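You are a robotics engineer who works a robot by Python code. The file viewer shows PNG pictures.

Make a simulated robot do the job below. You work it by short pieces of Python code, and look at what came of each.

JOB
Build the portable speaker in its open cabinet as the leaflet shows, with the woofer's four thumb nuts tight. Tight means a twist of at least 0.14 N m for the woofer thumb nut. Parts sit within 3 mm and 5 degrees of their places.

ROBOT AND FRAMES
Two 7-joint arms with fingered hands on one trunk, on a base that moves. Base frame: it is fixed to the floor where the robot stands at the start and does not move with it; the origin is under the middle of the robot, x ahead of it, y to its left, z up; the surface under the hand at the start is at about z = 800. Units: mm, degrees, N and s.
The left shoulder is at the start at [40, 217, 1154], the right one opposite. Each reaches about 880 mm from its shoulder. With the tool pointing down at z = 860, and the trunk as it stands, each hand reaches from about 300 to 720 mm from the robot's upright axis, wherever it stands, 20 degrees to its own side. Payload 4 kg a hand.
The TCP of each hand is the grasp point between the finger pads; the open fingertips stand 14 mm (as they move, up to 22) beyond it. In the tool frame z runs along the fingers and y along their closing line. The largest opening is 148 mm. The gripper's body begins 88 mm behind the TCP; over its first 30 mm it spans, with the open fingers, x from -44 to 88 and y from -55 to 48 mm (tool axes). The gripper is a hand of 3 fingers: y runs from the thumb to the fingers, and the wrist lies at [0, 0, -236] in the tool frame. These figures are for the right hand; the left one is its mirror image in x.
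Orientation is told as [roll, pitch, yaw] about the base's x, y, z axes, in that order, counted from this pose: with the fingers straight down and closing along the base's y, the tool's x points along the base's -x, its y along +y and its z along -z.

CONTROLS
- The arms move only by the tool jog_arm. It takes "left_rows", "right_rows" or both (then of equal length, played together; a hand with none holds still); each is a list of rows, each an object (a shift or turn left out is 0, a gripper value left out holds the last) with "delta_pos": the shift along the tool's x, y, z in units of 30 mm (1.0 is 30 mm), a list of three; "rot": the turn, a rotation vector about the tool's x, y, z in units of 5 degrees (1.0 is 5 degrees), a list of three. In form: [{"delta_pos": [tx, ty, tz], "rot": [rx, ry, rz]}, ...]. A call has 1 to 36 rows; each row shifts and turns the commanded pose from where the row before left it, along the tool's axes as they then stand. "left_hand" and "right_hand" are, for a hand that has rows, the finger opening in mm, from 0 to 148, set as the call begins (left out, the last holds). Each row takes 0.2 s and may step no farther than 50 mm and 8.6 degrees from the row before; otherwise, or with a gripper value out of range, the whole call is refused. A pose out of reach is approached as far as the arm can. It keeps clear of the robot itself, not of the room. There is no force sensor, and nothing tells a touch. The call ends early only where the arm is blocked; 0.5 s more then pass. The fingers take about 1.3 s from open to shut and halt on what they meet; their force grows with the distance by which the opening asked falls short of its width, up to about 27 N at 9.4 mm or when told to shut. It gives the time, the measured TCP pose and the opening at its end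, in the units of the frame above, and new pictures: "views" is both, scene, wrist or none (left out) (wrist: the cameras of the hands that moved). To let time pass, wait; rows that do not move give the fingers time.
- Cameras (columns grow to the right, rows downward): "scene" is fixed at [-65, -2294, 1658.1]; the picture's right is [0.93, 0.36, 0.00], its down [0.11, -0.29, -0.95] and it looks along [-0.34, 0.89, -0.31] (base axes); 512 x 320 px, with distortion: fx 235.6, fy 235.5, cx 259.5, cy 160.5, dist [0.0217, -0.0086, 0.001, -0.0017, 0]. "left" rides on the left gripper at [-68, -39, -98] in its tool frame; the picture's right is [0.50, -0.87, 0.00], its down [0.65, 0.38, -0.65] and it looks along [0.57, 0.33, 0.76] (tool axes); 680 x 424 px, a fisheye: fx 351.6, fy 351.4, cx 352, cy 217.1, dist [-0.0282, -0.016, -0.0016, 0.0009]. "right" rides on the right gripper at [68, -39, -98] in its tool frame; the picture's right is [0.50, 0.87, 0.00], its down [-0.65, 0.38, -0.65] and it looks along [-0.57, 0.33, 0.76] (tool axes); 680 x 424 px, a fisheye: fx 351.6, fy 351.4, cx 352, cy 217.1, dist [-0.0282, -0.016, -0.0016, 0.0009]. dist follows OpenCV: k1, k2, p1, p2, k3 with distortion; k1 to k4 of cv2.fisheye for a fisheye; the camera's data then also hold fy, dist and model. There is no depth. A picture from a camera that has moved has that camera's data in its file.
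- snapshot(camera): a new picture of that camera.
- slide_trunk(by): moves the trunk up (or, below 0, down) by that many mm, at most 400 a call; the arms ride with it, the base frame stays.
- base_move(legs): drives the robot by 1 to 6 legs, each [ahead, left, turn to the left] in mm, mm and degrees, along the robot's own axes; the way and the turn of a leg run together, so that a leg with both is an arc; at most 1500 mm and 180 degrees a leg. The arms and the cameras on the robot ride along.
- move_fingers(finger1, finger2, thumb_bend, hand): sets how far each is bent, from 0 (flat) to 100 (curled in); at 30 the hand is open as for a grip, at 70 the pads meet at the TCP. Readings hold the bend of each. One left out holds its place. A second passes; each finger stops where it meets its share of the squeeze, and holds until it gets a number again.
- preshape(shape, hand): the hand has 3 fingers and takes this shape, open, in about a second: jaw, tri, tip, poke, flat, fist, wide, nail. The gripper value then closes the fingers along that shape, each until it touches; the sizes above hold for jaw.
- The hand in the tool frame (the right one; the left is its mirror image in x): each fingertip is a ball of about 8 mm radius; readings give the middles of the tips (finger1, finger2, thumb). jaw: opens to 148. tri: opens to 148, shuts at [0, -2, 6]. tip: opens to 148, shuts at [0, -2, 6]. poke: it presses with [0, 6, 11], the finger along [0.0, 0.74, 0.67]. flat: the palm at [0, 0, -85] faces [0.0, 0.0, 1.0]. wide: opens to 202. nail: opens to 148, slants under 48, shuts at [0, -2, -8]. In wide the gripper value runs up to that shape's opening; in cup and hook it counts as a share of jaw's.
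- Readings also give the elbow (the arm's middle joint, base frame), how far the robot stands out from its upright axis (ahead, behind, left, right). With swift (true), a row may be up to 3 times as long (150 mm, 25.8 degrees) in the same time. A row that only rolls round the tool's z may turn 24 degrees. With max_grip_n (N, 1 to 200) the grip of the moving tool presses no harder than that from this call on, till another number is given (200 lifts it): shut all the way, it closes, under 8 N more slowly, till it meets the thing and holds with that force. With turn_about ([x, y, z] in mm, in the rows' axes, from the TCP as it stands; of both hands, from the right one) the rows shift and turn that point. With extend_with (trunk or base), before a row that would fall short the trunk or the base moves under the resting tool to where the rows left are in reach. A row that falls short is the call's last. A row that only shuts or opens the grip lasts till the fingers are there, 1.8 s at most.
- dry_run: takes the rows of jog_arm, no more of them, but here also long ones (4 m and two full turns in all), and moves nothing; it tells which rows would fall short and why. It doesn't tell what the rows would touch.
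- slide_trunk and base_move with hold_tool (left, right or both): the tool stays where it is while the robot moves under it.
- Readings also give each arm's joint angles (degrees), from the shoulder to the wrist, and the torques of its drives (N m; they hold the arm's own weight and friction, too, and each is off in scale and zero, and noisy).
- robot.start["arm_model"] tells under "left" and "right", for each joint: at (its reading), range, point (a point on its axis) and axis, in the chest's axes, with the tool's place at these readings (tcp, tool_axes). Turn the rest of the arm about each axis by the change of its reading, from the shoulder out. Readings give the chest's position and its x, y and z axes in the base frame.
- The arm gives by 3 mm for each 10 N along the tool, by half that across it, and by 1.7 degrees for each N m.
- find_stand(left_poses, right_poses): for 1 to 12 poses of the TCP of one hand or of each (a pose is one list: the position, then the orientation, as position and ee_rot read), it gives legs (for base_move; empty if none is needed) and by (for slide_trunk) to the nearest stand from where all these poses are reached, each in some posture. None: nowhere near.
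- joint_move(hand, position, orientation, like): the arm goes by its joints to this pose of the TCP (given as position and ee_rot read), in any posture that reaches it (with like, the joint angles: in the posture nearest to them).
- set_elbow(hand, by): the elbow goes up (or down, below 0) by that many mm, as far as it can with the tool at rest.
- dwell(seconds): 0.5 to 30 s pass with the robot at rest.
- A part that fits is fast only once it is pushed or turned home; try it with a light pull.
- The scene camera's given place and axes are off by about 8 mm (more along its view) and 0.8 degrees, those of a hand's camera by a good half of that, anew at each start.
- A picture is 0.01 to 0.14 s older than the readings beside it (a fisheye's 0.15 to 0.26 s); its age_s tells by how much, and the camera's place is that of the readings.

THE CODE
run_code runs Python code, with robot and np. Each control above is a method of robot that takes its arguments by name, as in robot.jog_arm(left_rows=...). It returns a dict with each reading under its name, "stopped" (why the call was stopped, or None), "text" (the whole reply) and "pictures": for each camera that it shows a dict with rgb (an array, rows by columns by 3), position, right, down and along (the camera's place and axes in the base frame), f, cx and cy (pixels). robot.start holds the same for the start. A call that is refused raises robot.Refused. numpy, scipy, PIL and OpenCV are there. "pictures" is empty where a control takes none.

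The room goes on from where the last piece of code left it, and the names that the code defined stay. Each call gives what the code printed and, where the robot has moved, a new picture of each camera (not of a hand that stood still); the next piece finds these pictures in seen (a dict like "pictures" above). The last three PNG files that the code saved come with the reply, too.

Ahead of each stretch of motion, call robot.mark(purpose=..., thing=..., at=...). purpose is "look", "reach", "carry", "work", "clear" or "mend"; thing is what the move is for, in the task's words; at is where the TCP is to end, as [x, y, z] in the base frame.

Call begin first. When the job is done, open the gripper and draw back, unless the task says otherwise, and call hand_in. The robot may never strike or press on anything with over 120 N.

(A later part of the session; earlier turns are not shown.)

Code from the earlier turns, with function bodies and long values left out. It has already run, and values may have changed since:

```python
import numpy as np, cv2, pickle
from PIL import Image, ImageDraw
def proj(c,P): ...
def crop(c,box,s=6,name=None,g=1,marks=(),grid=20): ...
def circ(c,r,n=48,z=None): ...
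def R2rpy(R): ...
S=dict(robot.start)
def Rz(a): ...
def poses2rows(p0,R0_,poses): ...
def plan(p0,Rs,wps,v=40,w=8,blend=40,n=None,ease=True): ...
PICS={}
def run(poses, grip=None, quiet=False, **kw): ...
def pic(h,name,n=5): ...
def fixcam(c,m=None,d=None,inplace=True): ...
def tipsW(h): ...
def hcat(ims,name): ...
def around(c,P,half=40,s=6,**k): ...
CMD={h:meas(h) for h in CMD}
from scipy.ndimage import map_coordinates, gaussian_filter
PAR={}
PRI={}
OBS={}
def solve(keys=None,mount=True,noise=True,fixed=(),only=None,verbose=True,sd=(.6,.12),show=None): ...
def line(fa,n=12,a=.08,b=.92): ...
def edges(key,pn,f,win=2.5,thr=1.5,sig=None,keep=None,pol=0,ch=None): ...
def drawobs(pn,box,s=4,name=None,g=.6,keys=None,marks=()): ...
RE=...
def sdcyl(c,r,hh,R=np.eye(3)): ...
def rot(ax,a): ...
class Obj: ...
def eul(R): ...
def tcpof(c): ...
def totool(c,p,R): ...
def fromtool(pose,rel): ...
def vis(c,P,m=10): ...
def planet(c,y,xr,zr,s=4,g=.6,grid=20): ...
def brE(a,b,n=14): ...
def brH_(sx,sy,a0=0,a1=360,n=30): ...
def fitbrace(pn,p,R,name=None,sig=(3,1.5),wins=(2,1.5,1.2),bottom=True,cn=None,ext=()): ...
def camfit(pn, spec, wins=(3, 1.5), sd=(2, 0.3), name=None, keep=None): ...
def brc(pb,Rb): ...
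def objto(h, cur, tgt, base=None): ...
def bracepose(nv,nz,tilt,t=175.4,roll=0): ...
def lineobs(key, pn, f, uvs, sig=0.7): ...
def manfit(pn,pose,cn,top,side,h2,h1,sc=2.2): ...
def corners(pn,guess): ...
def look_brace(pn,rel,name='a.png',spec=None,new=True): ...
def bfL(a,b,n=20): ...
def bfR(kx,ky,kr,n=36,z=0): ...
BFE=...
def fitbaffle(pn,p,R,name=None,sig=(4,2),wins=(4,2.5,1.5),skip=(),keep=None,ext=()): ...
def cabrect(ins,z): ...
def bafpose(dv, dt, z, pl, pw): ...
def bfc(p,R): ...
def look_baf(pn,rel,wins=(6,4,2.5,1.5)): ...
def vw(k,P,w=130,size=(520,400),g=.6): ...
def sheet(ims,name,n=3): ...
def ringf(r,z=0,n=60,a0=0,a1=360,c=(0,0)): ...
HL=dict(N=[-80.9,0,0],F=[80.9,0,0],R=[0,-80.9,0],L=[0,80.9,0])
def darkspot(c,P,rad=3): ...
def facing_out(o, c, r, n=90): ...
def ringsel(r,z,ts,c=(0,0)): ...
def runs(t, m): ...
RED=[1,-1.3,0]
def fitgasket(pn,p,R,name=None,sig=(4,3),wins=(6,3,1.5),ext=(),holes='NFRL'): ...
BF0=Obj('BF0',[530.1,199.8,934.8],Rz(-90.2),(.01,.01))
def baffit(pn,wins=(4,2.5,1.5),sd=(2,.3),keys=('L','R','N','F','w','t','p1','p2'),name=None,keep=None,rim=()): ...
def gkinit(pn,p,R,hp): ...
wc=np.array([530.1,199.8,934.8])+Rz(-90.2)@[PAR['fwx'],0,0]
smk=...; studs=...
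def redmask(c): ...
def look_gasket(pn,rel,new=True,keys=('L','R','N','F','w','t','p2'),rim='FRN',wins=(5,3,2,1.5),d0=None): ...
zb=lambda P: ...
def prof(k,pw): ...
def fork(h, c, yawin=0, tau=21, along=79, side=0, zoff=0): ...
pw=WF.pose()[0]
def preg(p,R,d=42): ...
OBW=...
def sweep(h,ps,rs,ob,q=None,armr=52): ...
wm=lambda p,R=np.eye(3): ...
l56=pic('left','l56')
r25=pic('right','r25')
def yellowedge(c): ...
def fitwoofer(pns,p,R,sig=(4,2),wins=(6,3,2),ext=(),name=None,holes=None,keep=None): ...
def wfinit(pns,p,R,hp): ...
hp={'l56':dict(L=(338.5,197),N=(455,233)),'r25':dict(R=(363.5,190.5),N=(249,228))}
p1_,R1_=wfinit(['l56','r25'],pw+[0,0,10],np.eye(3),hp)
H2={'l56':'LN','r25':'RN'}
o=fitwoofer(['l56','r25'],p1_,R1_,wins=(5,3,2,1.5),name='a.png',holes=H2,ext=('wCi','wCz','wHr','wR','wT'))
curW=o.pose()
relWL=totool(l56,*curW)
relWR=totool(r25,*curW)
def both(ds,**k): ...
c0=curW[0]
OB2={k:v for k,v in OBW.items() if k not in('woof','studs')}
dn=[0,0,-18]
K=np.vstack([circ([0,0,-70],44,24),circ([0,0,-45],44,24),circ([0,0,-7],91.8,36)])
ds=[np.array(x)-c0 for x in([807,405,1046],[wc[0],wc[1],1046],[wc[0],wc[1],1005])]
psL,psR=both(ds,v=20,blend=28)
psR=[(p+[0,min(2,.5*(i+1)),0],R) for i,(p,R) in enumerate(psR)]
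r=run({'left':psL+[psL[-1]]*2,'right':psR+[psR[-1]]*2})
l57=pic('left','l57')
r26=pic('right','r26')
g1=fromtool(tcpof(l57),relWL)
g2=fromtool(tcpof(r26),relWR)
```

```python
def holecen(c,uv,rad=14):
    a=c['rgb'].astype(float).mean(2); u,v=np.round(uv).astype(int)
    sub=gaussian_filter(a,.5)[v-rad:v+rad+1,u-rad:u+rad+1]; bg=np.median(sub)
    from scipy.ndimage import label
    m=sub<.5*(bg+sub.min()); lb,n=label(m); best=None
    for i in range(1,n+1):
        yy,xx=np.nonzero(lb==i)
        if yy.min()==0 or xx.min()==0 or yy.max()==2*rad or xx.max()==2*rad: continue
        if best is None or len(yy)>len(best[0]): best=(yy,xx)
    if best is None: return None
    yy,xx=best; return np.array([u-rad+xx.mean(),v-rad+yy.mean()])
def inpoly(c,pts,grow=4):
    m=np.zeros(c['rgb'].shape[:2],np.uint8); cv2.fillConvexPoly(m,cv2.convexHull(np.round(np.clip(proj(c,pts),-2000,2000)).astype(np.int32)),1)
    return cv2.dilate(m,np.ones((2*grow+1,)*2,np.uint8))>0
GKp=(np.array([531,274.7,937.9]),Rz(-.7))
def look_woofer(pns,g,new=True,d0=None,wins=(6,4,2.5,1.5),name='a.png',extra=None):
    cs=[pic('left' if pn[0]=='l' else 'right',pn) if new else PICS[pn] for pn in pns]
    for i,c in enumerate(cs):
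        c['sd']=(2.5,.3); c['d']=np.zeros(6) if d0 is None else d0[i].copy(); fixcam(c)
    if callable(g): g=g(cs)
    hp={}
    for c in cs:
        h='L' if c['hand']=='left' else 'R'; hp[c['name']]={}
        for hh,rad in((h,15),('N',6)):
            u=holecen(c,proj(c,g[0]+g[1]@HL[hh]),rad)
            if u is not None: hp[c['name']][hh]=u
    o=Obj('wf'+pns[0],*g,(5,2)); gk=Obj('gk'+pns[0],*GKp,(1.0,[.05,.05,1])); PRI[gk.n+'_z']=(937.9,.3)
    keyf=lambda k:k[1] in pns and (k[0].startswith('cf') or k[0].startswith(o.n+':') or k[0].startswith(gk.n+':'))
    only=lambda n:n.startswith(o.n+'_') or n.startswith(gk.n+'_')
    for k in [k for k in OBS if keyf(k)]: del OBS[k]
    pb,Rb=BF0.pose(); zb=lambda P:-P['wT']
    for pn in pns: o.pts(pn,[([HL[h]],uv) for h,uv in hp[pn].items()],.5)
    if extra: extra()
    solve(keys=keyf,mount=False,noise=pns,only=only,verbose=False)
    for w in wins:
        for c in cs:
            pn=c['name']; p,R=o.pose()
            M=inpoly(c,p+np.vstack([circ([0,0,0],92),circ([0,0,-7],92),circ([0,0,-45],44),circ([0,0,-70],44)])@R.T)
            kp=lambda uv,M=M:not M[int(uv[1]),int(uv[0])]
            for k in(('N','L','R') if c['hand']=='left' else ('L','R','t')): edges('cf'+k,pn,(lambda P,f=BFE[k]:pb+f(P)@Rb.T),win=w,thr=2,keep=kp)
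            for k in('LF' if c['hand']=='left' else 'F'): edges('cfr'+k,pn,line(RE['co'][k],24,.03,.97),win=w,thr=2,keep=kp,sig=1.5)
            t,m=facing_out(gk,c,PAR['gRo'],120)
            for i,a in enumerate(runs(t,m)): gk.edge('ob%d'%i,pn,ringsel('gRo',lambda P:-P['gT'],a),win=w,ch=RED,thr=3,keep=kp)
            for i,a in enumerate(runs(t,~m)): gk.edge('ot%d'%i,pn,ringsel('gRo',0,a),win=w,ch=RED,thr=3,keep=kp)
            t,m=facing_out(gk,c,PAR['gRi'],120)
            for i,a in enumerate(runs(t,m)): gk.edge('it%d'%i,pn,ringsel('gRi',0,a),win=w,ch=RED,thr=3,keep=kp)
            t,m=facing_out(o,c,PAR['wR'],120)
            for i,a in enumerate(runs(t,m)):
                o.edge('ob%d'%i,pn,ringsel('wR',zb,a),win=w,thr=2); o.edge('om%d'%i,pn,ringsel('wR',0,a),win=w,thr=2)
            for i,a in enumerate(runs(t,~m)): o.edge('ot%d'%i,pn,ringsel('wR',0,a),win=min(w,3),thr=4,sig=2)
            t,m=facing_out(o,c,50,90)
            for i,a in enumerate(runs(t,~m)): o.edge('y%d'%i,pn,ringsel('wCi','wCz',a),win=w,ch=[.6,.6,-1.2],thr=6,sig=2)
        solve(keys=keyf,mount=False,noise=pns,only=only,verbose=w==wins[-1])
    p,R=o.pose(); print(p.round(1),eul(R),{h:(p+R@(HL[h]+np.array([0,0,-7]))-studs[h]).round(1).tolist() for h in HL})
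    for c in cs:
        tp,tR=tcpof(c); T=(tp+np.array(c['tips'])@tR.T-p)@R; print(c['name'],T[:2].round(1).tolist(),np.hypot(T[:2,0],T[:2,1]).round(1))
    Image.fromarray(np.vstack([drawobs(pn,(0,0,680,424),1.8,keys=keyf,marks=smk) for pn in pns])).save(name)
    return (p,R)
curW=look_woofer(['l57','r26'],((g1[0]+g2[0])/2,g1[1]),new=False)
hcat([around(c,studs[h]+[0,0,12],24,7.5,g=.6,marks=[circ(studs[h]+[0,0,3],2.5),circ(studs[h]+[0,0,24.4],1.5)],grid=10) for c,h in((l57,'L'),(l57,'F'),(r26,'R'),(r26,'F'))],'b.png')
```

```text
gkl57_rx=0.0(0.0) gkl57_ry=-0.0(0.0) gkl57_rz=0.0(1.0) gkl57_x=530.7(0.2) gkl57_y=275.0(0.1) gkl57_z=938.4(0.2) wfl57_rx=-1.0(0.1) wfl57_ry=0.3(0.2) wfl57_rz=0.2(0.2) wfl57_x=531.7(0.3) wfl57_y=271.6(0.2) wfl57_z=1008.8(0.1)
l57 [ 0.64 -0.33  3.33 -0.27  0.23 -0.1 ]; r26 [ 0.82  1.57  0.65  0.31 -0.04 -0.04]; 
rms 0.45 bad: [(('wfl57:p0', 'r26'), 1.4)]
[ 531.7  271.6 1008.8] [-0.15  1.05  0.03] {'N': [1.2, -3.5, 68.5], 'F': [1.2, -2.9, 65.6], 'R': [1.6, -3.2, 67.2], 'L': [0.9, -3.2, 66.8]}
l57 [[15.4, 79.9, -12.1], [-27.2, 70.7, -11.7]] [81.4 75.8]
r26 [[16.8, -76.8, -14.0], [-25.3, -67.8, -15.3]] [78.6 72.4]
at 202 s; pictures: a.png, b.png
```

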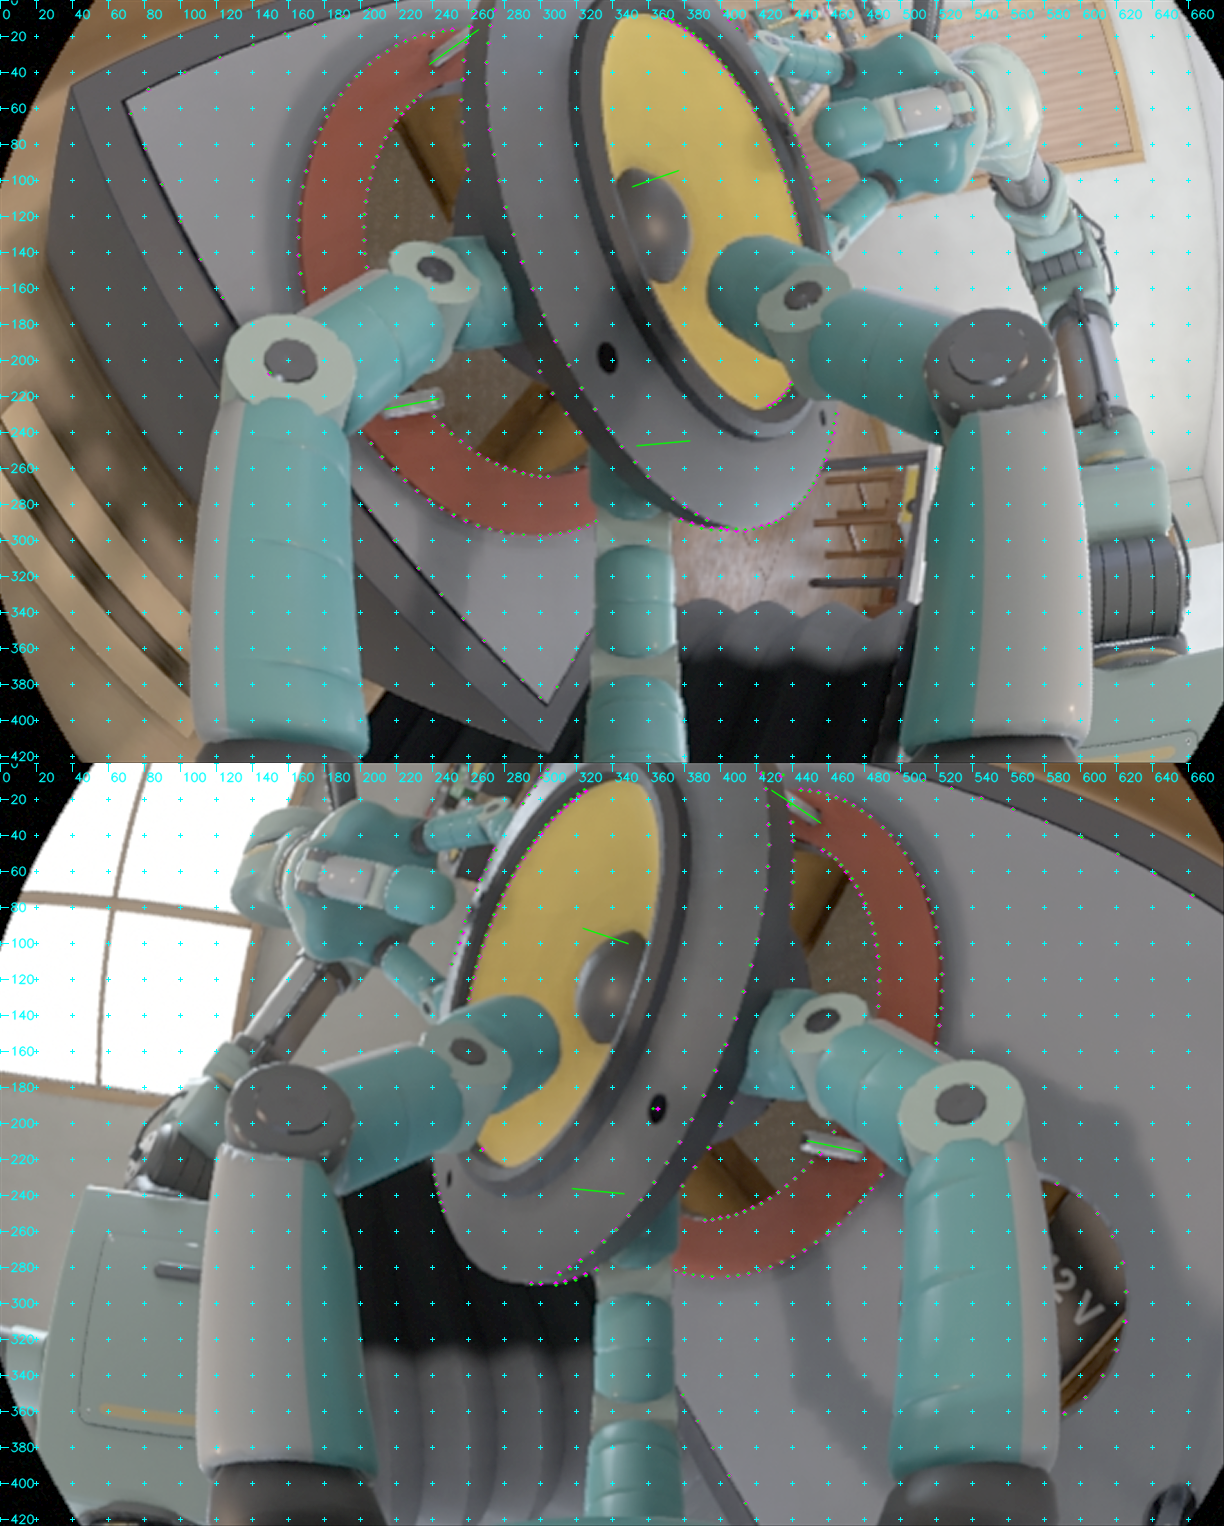

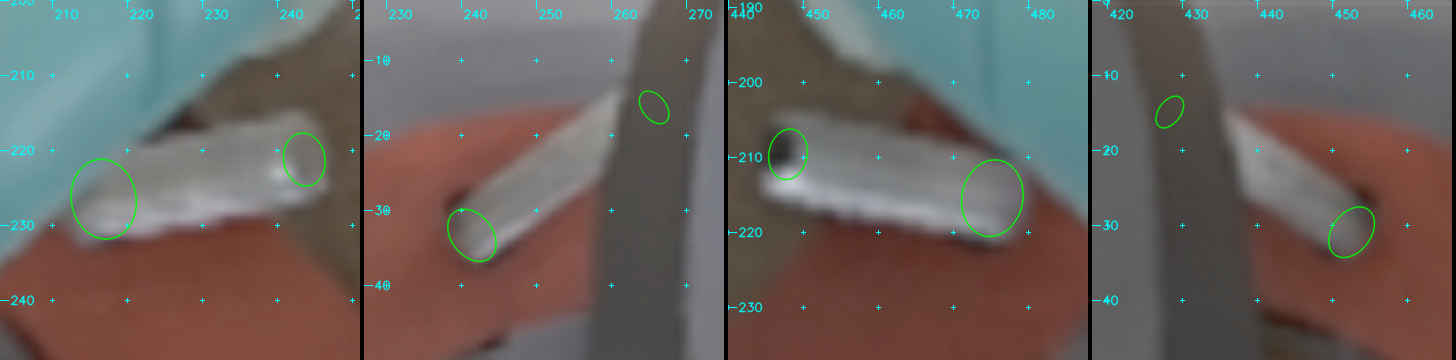

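```python
def bothto(cur,tgts,n=None,v=12,post=2,**k):
    out={}
    for h in('left','right'):
        w=[objto(h,cur,t) for t in tgts]; out[h]=w
    n=n or max(len(plan(*CMD[h],out[h],v=v,blend=3)) for h in out)
    ps={h:plan(*CMD[h],out[h],v=v,n=n,blend=3) for h in out}
    return run({h:p+[p[-1]]*post for h,p in ps.items()},**k)
Rw=Rz(-.2)
relWL=totool(l57,*curW); d57=[l57['d'].copy(),r26['d'].copy()]
bothto(curW,[(np.r_[wc[:2],990],Rw),(np.r_[wc[:2],970],Rw)])
curW=look_woofer(['l58','r27'],lambda cs:fromtool(tcpof(cs[0]),relWL),d0=d57)
hcat([around(PICS[c],studs[h]+[0,0,20],30,6,g=.6,marks=[circ(studs[h]+[0,0,3],2.5),circ(studs[h]+[0,0,24.4],1.5)],grid=10) for c,h in(('l58','L'),('l58','F'),('r27','R'),('r27','F'))],'b.png')
```

```text
left [523.6 350.1 969.4] [-69.   -0.9  12. ] err [-0.1 -1.  -1.1] [0.  0.2 0.2] w 34.6 bend [61.0, 61.0, 61.0] tips [[-22.3, 11.4, 6.2], [21.2, 13.8, 5.9], [0.0, -25.4, 6.0]] 
  q [48.0, 41.4, -57.9, 130.4, -123.3, 47.5, -15.9] tq [14.72, 2.28, 8.83, 4.29, -0.11, -1.95, 0.17]
right [523.6 198.7 966.9] [-69.3   0.9 168. ] err [ 1.5 -1.6 -2.7] [-0.   0.1  0.2] w 34.1 bend [61.0, 61.0, 60.0] tips [[20.8, 13.2, 5.6], [-22.6, 12.3, 5.9], [-0.3, -24.8, 6.8]] 
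  q [82.9, 76.8, -102.6, 121.0, -34.9, 34.9, -96.0] tq [8.0, -0.52, 8.44, 2.78, 0.98, 0.1, -0.04]
clock 203.6 chest [ 119.8  375.5 1154.4]
gkl58_rx=0.0(0.0) gkl58_ry=-0.0(0.0) gkl58_rz=0.0(1.0) gkl58_x=531.3(0.4) gkl58_y=275.1(0.1) gkl58_z=937.9(0.2) wfl58_rx=-0.1(0.2) wfl58_ry=0.4(0.2) wfl58_rz=0.1(0.2) wfl58_x=530.2(0.4) wfl58_y=273.7(0.2) wfl58_z=969.9(0.1)
l58 [ 2.46  0.8   2.43 -0.61 -0.12 -0.05]; r27 [ 0.25  1.06  0.04  0.02 -0.19 -0.48]; 
rms 0.47 bad: [(('wfl58:p0', 'l58'), 1.1), (('wfl58:p0', 'r27'), 1.2)]
[530.2 273.7 969.9] [-0.18  0.47 -0.02] {'N': [-0.2, -1.4, 28.7], 'F': [-0.2, -0.9, 27.4], 'R': [0.0, -1.2, 28.3], 'L': [-0.5, -1.2, 27.8]}
l58 [[18.3, 80.1, -10.1], [-24.4, 72.2, -13.3]] [82.2 76.2]
r27 [[14.5, -77.9, -17.0], [-27.8, -67.9, -17.4]] [79.2 73.4]
at 204 s; pictures: scene, right, left, a.png, b.png
```

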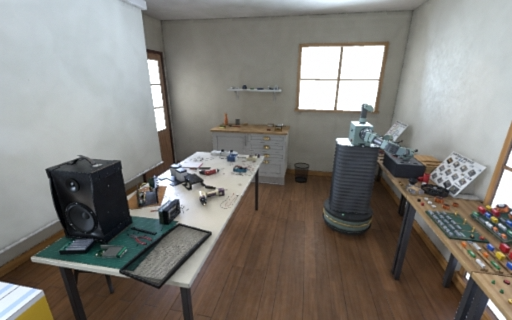

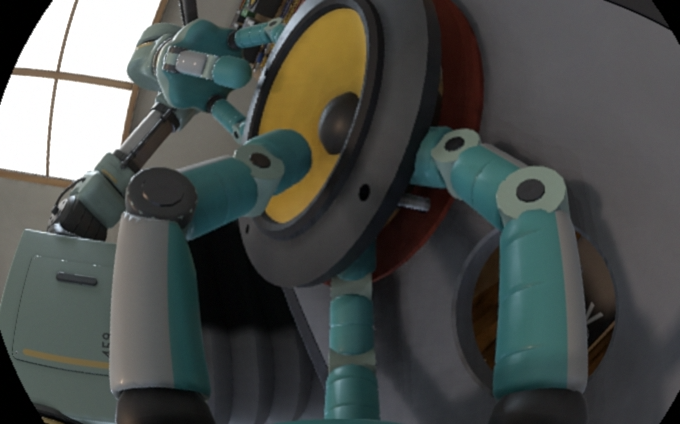

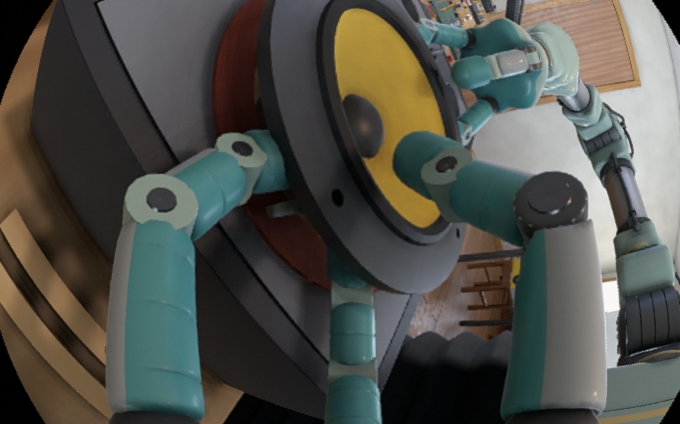

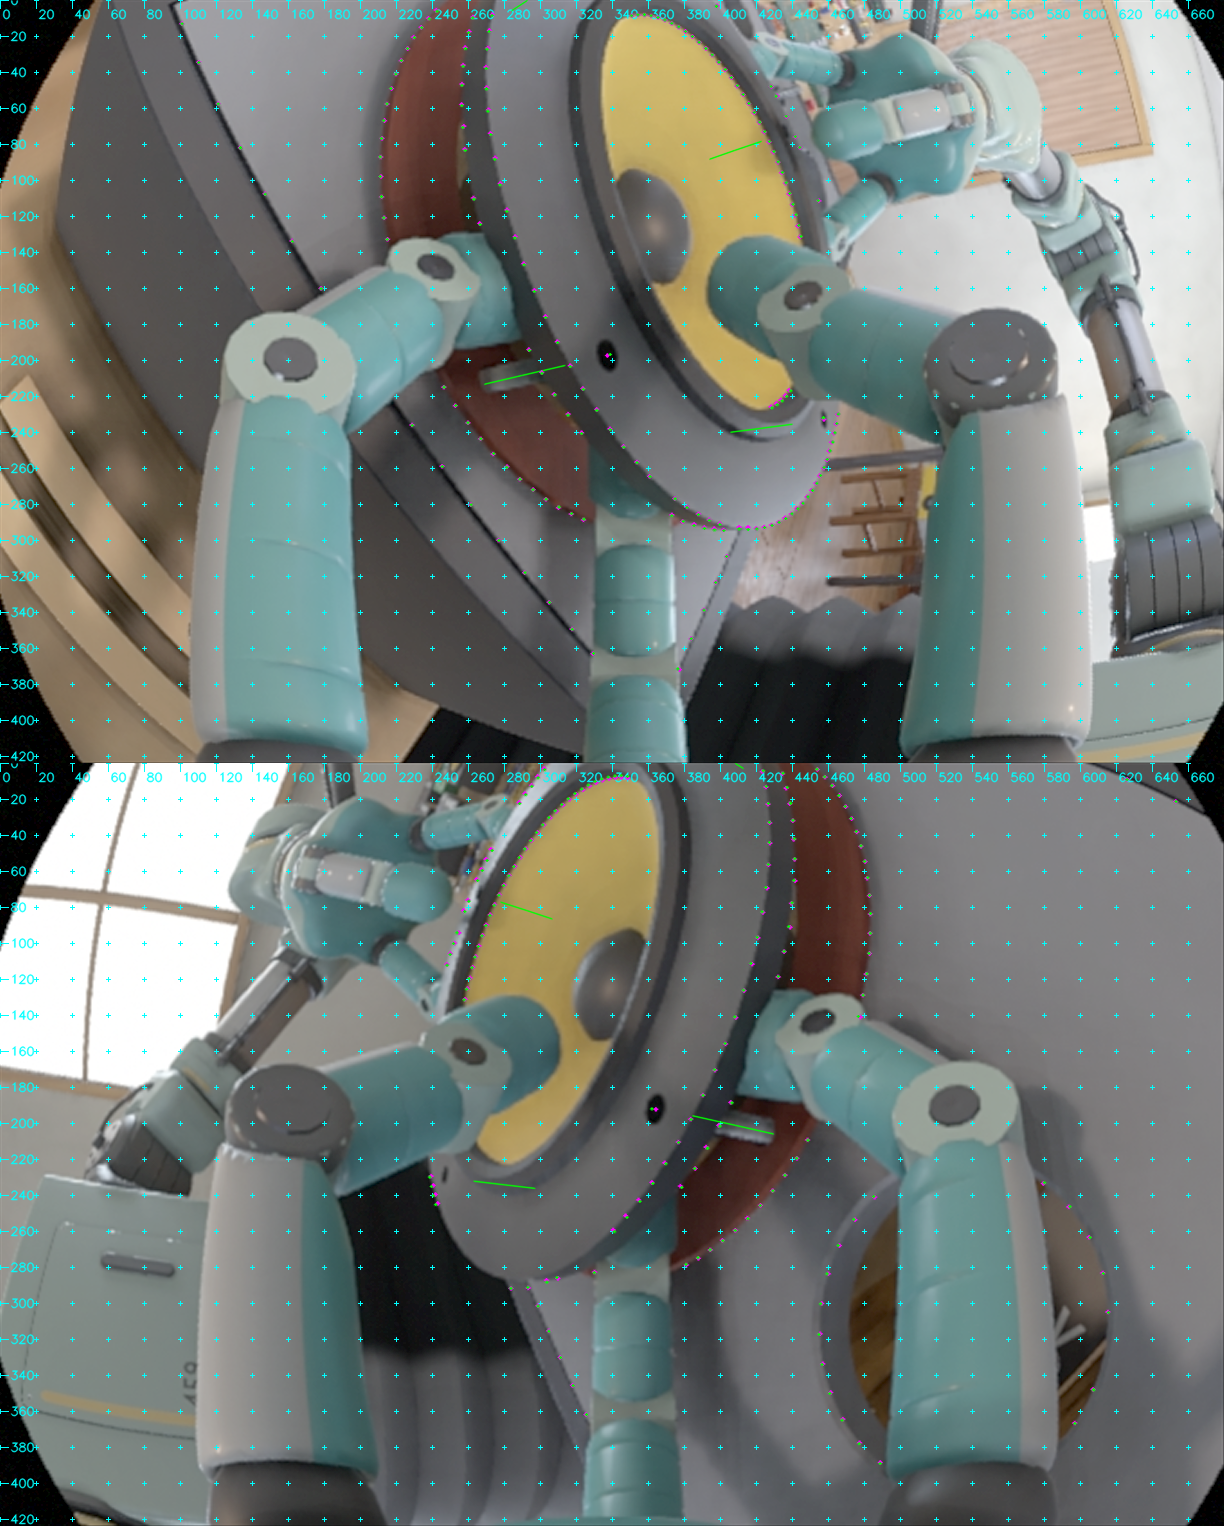

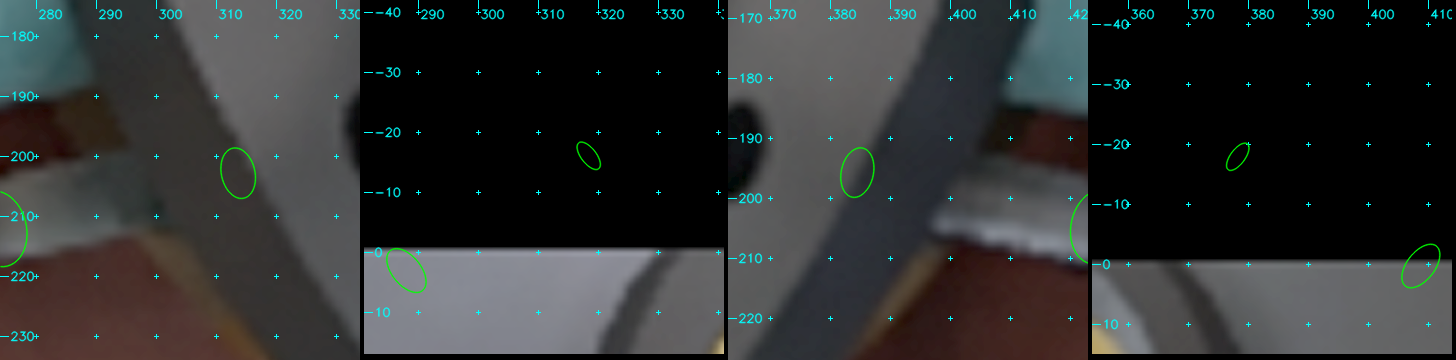

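```python
relWL=totool(PICS['l58'],*curW); d58=[PICS['l58']['d'].copy(),PICS['r27']['d'].copy()]
(p1,R1),(p2,R2)=CMD['left'],CMD['right']
st=[np.array(x) for x in([.2,1.1,-1.5],[.2,1.1,-3],[.2,1.1,-5],[.2,1.1,-7],[.2,1.1,-7],[.2,1.1,-7])]
tq0={h:np.array(S[h+'_joint torques']) for h in('left','right')}
r=run({'left':[(p1+d,R1) for d in st],'right':[(p2+d,R2) for d in st]})
print([(np.array(S[h+'_joint torques'])-tq0[h]).round(1) for h in tq0])
curW=look_woofer(['l59','r28'],lambda cs:fromtool(tcpof(cs[0]),relWL),d0=d58)
```

```text
left [522.8 351.4 964.1] [-69.1  -0.9  12. ] err [-1.1 -0.7  0.6] [-0.1  0.2  0.2] w 34.5 bend [61.0, 61.0, 61.0] tips [[-22.3, 11.4, 6.2], [21.9, 13.5, 5.3], [0.0, -25.4, 6.0]] 
  q [47.2, 41.7, -58.1, 130.1, -123.0, 46.7, -16.9] tq [14.58, 2.16, 8.33, 4.7, -0.01, -1.73, 0.25]
right [524.1 200.1 962.6] [-69.3   0.8 168.1] err [ 1.9 -1.3 -0. ] [-0.   0.2  0.3] w 35.2 bend [61.0, 61.0, 60.0] tips [[20.8, 13.2, 5.6], [-22.9, 13.1, 5.8], [-0.3, -24.8, 6.8]] 
  q [81.8, 76.3, -102.4, 120.7, -34.4, 34.5, -96.9] tq [7.61, 0.86, 8.1, 3.05, 0.74, 0.1, -0.15]
clock 205.0 chest [ 119.8  375.3 1154.4]
[array([-0.1, -0.1, -0.5,  0.4,  0.1,  0.2,  0.1]), array([-0.4,  1.4, -0.3,  0.3, -0.2,  0. , -0.1])]
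gkl59_rx=-0.0(0.0) gkl59_ry=-0.0(0.0) gkl59_rz=0.0(1.0) gkl59_x=531.0(0.5) gkl59_y=275.3(0.1) gkl59_z=938.0(0.2) wfl59_rx=0.5(0.1) wfl59_ry=0.1(0.1) wfl59_rz=-0.3(0.2) wfl59_x=530.8(0.4) wfl59_y=275.6(0.2) wfl59_z=963.6(0.2)
l59 [ 2.63  0.81  3.14 -0.24 -0.34  0.14]; r28 [ 1.01  0.48  1.89  0.13 -0.38 -0.41]; 
rms 0.47 bad: [(('wfl59:p0', 'l59'), 0.9)]
[530.8 275.6 963.6] [ 0.25  0.57 -0.3 ] {'N': [0.4, 1.0, 22.6], 'F': [0.4, 0.7, 21.0], 'R': [0.2, 0.9, 21.5], 'L': [0.5, 0.9, 22.2]}
l59 [[16.7, 79.6, -9.0], [-26.7, 71.7, -11.9]] [81.4 76.5]
r28 [[15.6, -78.9, -12.5], [-27.1, -69.6, -13.9]] [80.5 74.7]
at 205 s; pictures: scene, right, left, a.png
```

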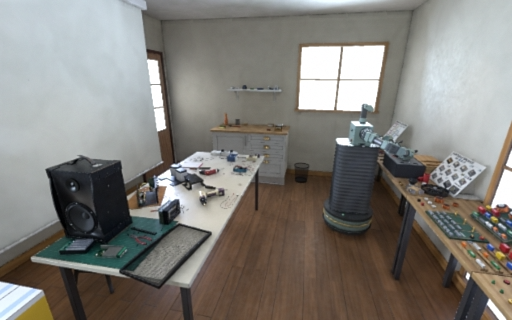

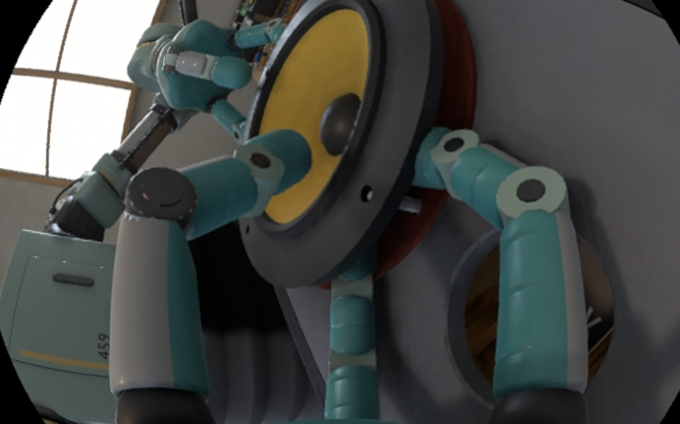

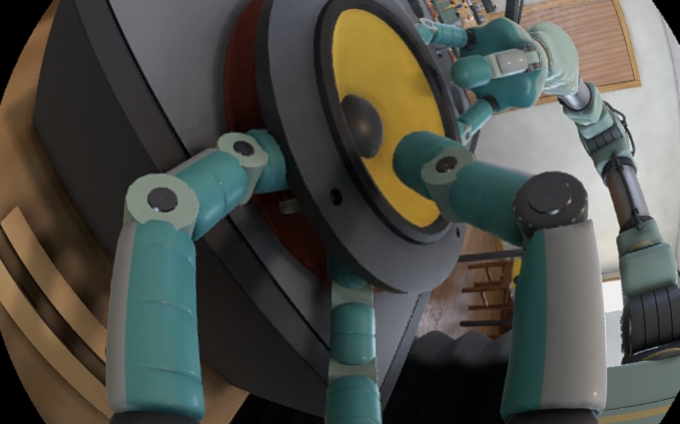

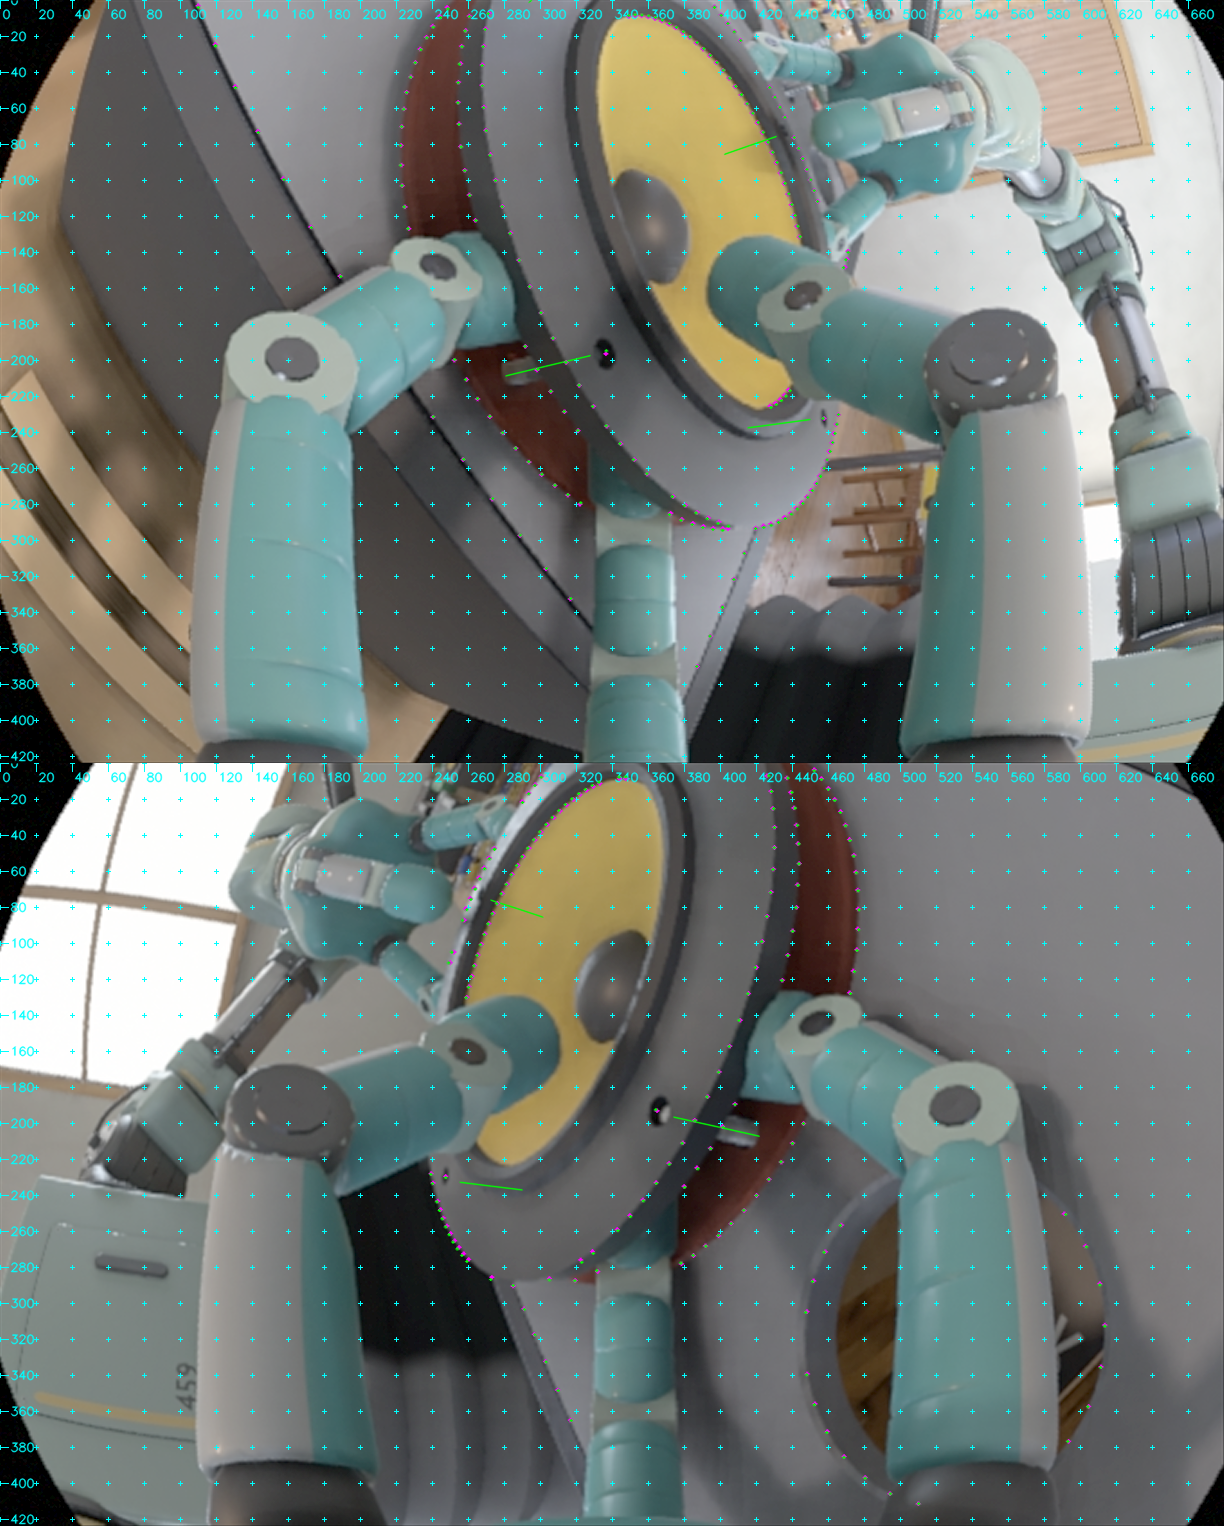

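```python
relWL=totool(PICS['l59'],*curW); d59=[PICS['l59']['d'].copy(),PICS['r28']['d'].copy()]
(p1,R1),(p2,R2)=CMD['left'],CMD['right']
zs=[.35,.7,1,1,1]
r=run({'left':[(p1+np.array([0,0,-7.5])*a,R1) for a in zs],'right':[(p2+np.array([0,0,-6])*a,R2) for a in zs]})
print([(np.array(S[h+'_joint torques'])-tq0[h]).round(1) for h in tq0])
curW=look_woofer(['l60','r29'],lambda cs:fromtool(tcpof(cs[0]),relWL),d0=d59)
```

```text
left [523.1 352.5 958.4] [-69.1  -1.1  11.8] err [-0.8  0.3  2.4] [-0. -0.  0.] w 33.1 bend [61.0, 62.0, 61.0] tips [[-22.4, 10.8, 6.2], [21.4, 9.9, 6.0], [0.0, -25.4, 6.0]] 
  q [46.6, 41.9, -58.4, 129.4, -122.1, 45.8, -18.2] tq [11.98, 3.62, 5.26, 2.67, -0.06, -0.22, 0.18]
right [523.1 200.4 959.1] [-69.1   0.8 168.2] err [ 0.9 -1.   2.5] [-0.2  0.2  0.4] w 34.6 bend [61.0, 62.0, 60.0] tips [[21.3, 12.0, 6.2], [-22.0, 10.2, 5.3], [-0.3, -24.8, 6.8]] 
  q [81.3, 76.0, -102.3, 120.1, -34.3, 34.9, -97.5] tq [5.33, -0.16, 4.86, 2.2, -0.17, -0.4, -0.11]
clock 206.7 chest [ 117.6  376.8 1155.3]
[array([-2.7,  1.3, -3.6, -1.6,  0. ,  1.7,  0. ]), array([-2.7,  0.4, -3.6, -0.6, -1.2, -0.5, -0.1])]
gkl60_rx=-0.0(0.0) gkl60_ry=-0.0(0.0) gkl60_rz=0.0(1.0) gkl60_x=530.7(0.5) gkl60_y=275.2(0.1) gkl60_z=938.0(0.2) wfl60_rx=-0.9(0.2) wfl60_ry=4.2(0.2) wfl60_rz=1.4(0.2) wfl60_x=530.2(0.4) wfl60_y=275.5(0.2) wfl60_z=961.4(0.1)
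l60 [ 1.5   0.21  1.7  -0.49 -0.16 -0.04]; r29 [ 0.25  2.07  1.06 -0.07 -0.42 -0.24]; 
rms 0.46 bad: []
[530.2 275.5 961.4] [-0.6   4.53  0.89] {'N': [-0.4, -0.9, 26.0], 'F': [-0.9, 2.2, 13.2], 'R': [0.9, 0.7, 20.5], 'L': [-2.3, 0.6, 18.8]}
l60 [[19.2, 79.6, -10.8], [-23.7, 71.3, -14.3]] [81.9 75.1]
r29 [[14.5, -76.2, -13.9], [-27.8, -66.7, -16.1]] [77.6 72.2]
at 207 s; pictures: scene, left, a.png
```

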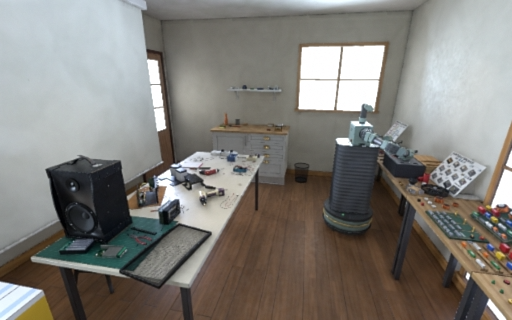

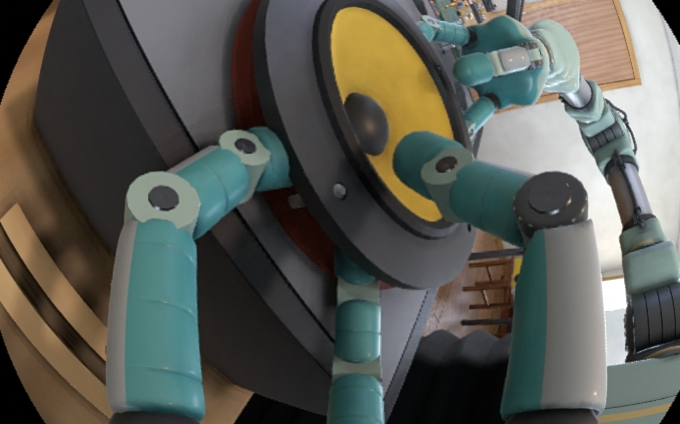

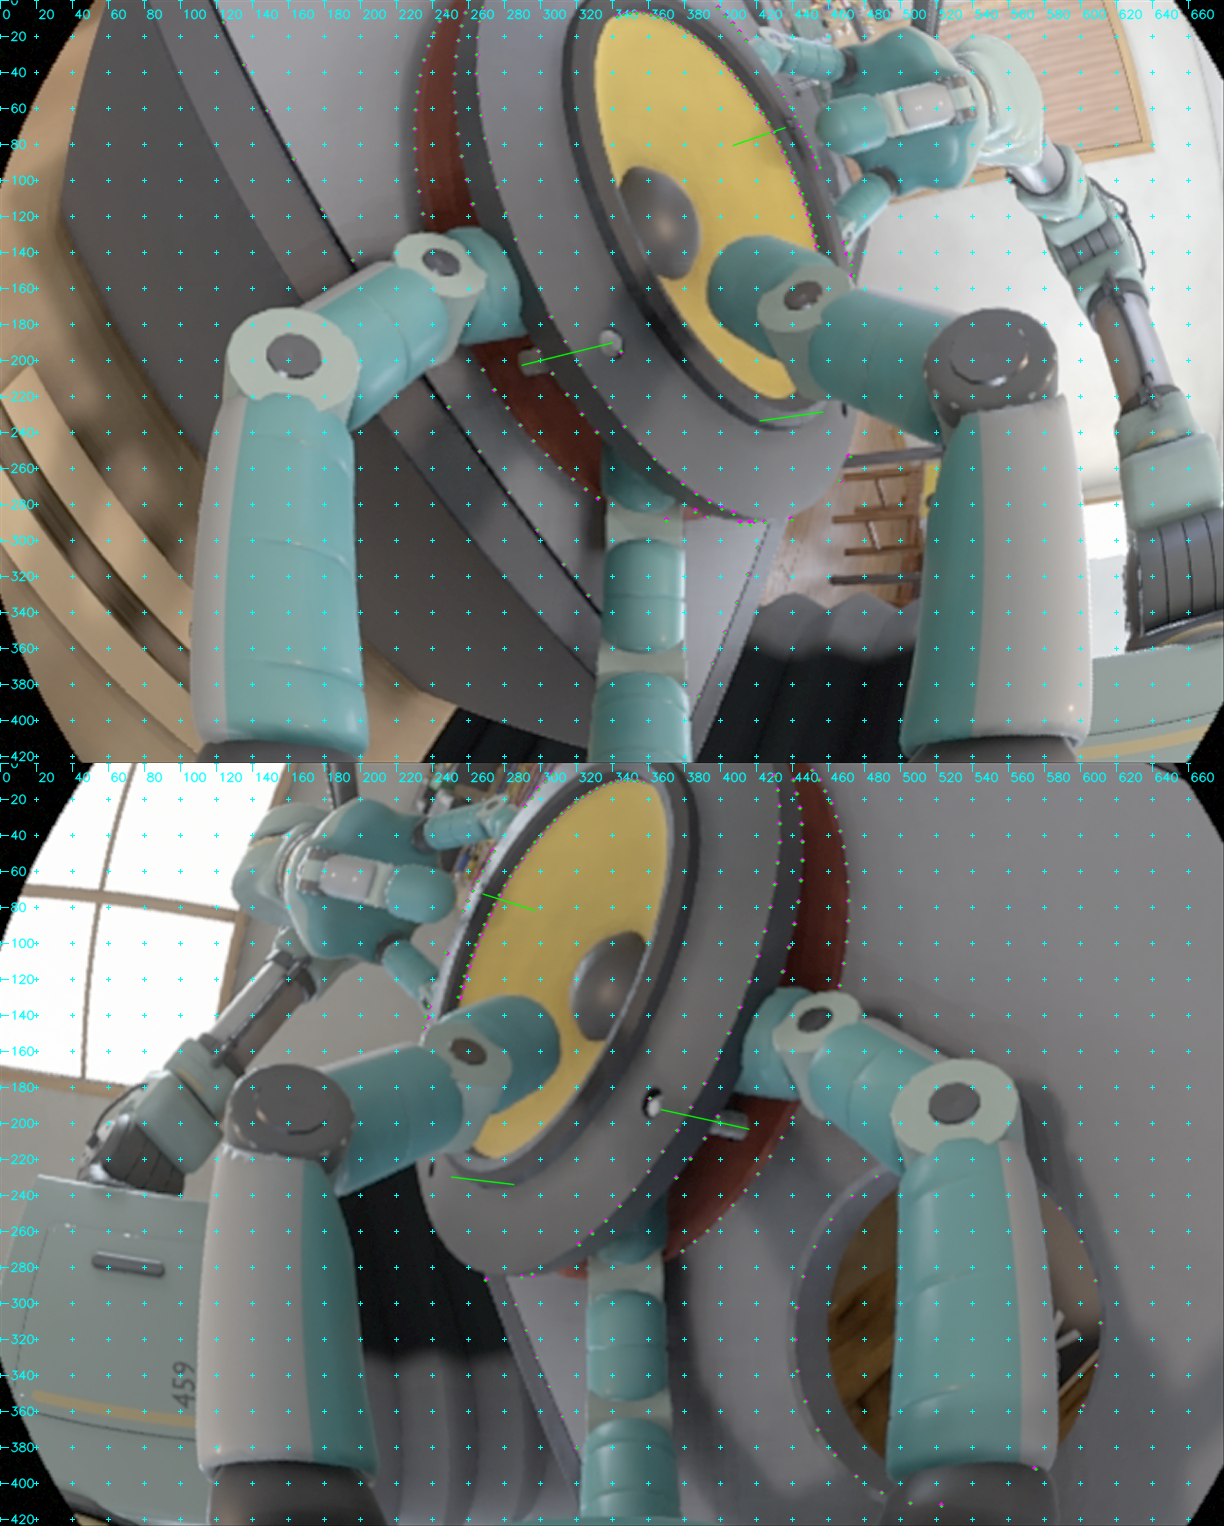

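```python
def forkmove(h,base,out,dz,dtau,dyaw):
    p,R=base; s=1 if h=='left' else -1
    far=p+R@[-21.5*s,12.5,6]
    x=R[:,0].copy(); x[2]=0
    up=rot(x,dtau); up=up if (up@R)[2,2]<R[2,2] else up.T
    Q=Rz(-s*dyaw)@up
    return far+Q@(p-far)+[0,s*out,dz],Q@R
B={h:CMD[h] for h in('left','right')}
for h in B:
    p,R=forkmove(h,B[h],5,2.2,6,6); print(h,R2rpy(R).round(1),(p+np.array([[-21.5,12.5,6],[21.5,12.5,6]])@R.T).round(1),(B[h][0]+np.array([[-21.5,12.5,6],[21.5,12.5,6]])@B[h][1].T).round(1))
seq=[(.5,1.5,1.5,1),(2,2.2,3.5,3),(4,2.2,5,5),(5,2.2,6,6),(5,2.2,6,6),(5,2.2,6,6)]
r=run({h:[forkmove(h,B[h],*a) for a in seq] for h in B})
d60=[PICS['l60']['d'].copy(),PICS['r29']['d'].copy()]
curW=look_woofer(['l61','r30'],(np.r_[wc[:2],958],Rw),d0=d60,wins=(10,6,4,2.5,1.5))
```

```text
left [-63.1  -1.1   5.7] [[545.4 360.5 944.8]
 [502.6 356.2 944. ]] [[545.4 355.5 942.6]
 [503.3 346.7 941.8]]
right [-63.4   1.  173.9] [[501.  197.6 944.6]
 [543.7 193.  945.4]] [[501.7 207.1 942.4]
 [543.7 198.  943.2]]
left [524.2 355.9 960.2] [-63.7  -0.8   5.8] err [ 0.4 -2.2  2. ] [-0.6  0.2  0.1] w 33.9 bend [61.0, 61.0, 61.0] tips [[-21.3, 12.3, 6.1], [22.1, 12.1, 5.9], [0.0, -25.4, 6.0]] 
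  q [54.1, 41.7, -61.2, 126.0, -111.6, 51.7, -27.5] tq [14.11, 6.75, 6.85, 2.2, -0.4, -0.02, -0.03]
right [523.5 196.9 960.5] [-63.8   0.6 174. ] err [1.3 1.3 1.6] [0.5 0.3 0.1] w 35.4 bend [61.0, 61.0, 60.0] tips [[21.2, 13.8, 6.3], [-21.6, 13.9, 6.1], [-0.3, -24.8, 6.8]] 
  q [92.2, 73.3, -109.9, 117.6, -41.3, 42.8, -93.8] tq [7.09, 0.86, 5.34, -0.6, -0.37, -0.36, -0.21]
clock 208.6 chest [ 119.5  376.5 1151.8]
gkl61_rx=-0.0(0.0) gkl61_ry=-0.0(0.0) gkl61_rz=0.0(1.0) gkl61_x=530.5(0.5) gkl61_y=275.0(0.1) gkl61_z=937.7(0.2) wfl61_rx=0.0(0.1) wfl61_ry=0.8(0.2) wfl61_rz=0.6(0.2) wfl61_x=531.0(0.4) wfl61_y=275.9(0.2) wfl61_z=960.7(0.2)
l61 [ 1.85 -0.14  1.23 -0.08 -0.36  0.12]; r30 [ 1.01  0.45  1.46  0.25 -0.47 -0.48]; 
rms 0.62 bad: [(('wfl61:p0', 'l61'), 3.4), (('wfl61:p0', 'r30'), 1.1)]
[531.  275.9 960.7] [0.03 0.79 0.4 ] {'N': [0.5, 0.2, 20.0], 'F': [0.5, 1.9, 17.8], 'R': [1.3, 1.1, 18.8], 'L': [-0.3, 1.1, 18.9]}
l61 [[17.3, 81.9, -12.4], [-25.9, 77.8, -13.6]] [83.7 82. ]
r30 [[14.4, -81.5, -13.3], [-28.1, -76.6, -14.6]] [82.7 81.5]
at 209 s; pictures: scene, right, left, a.png
```

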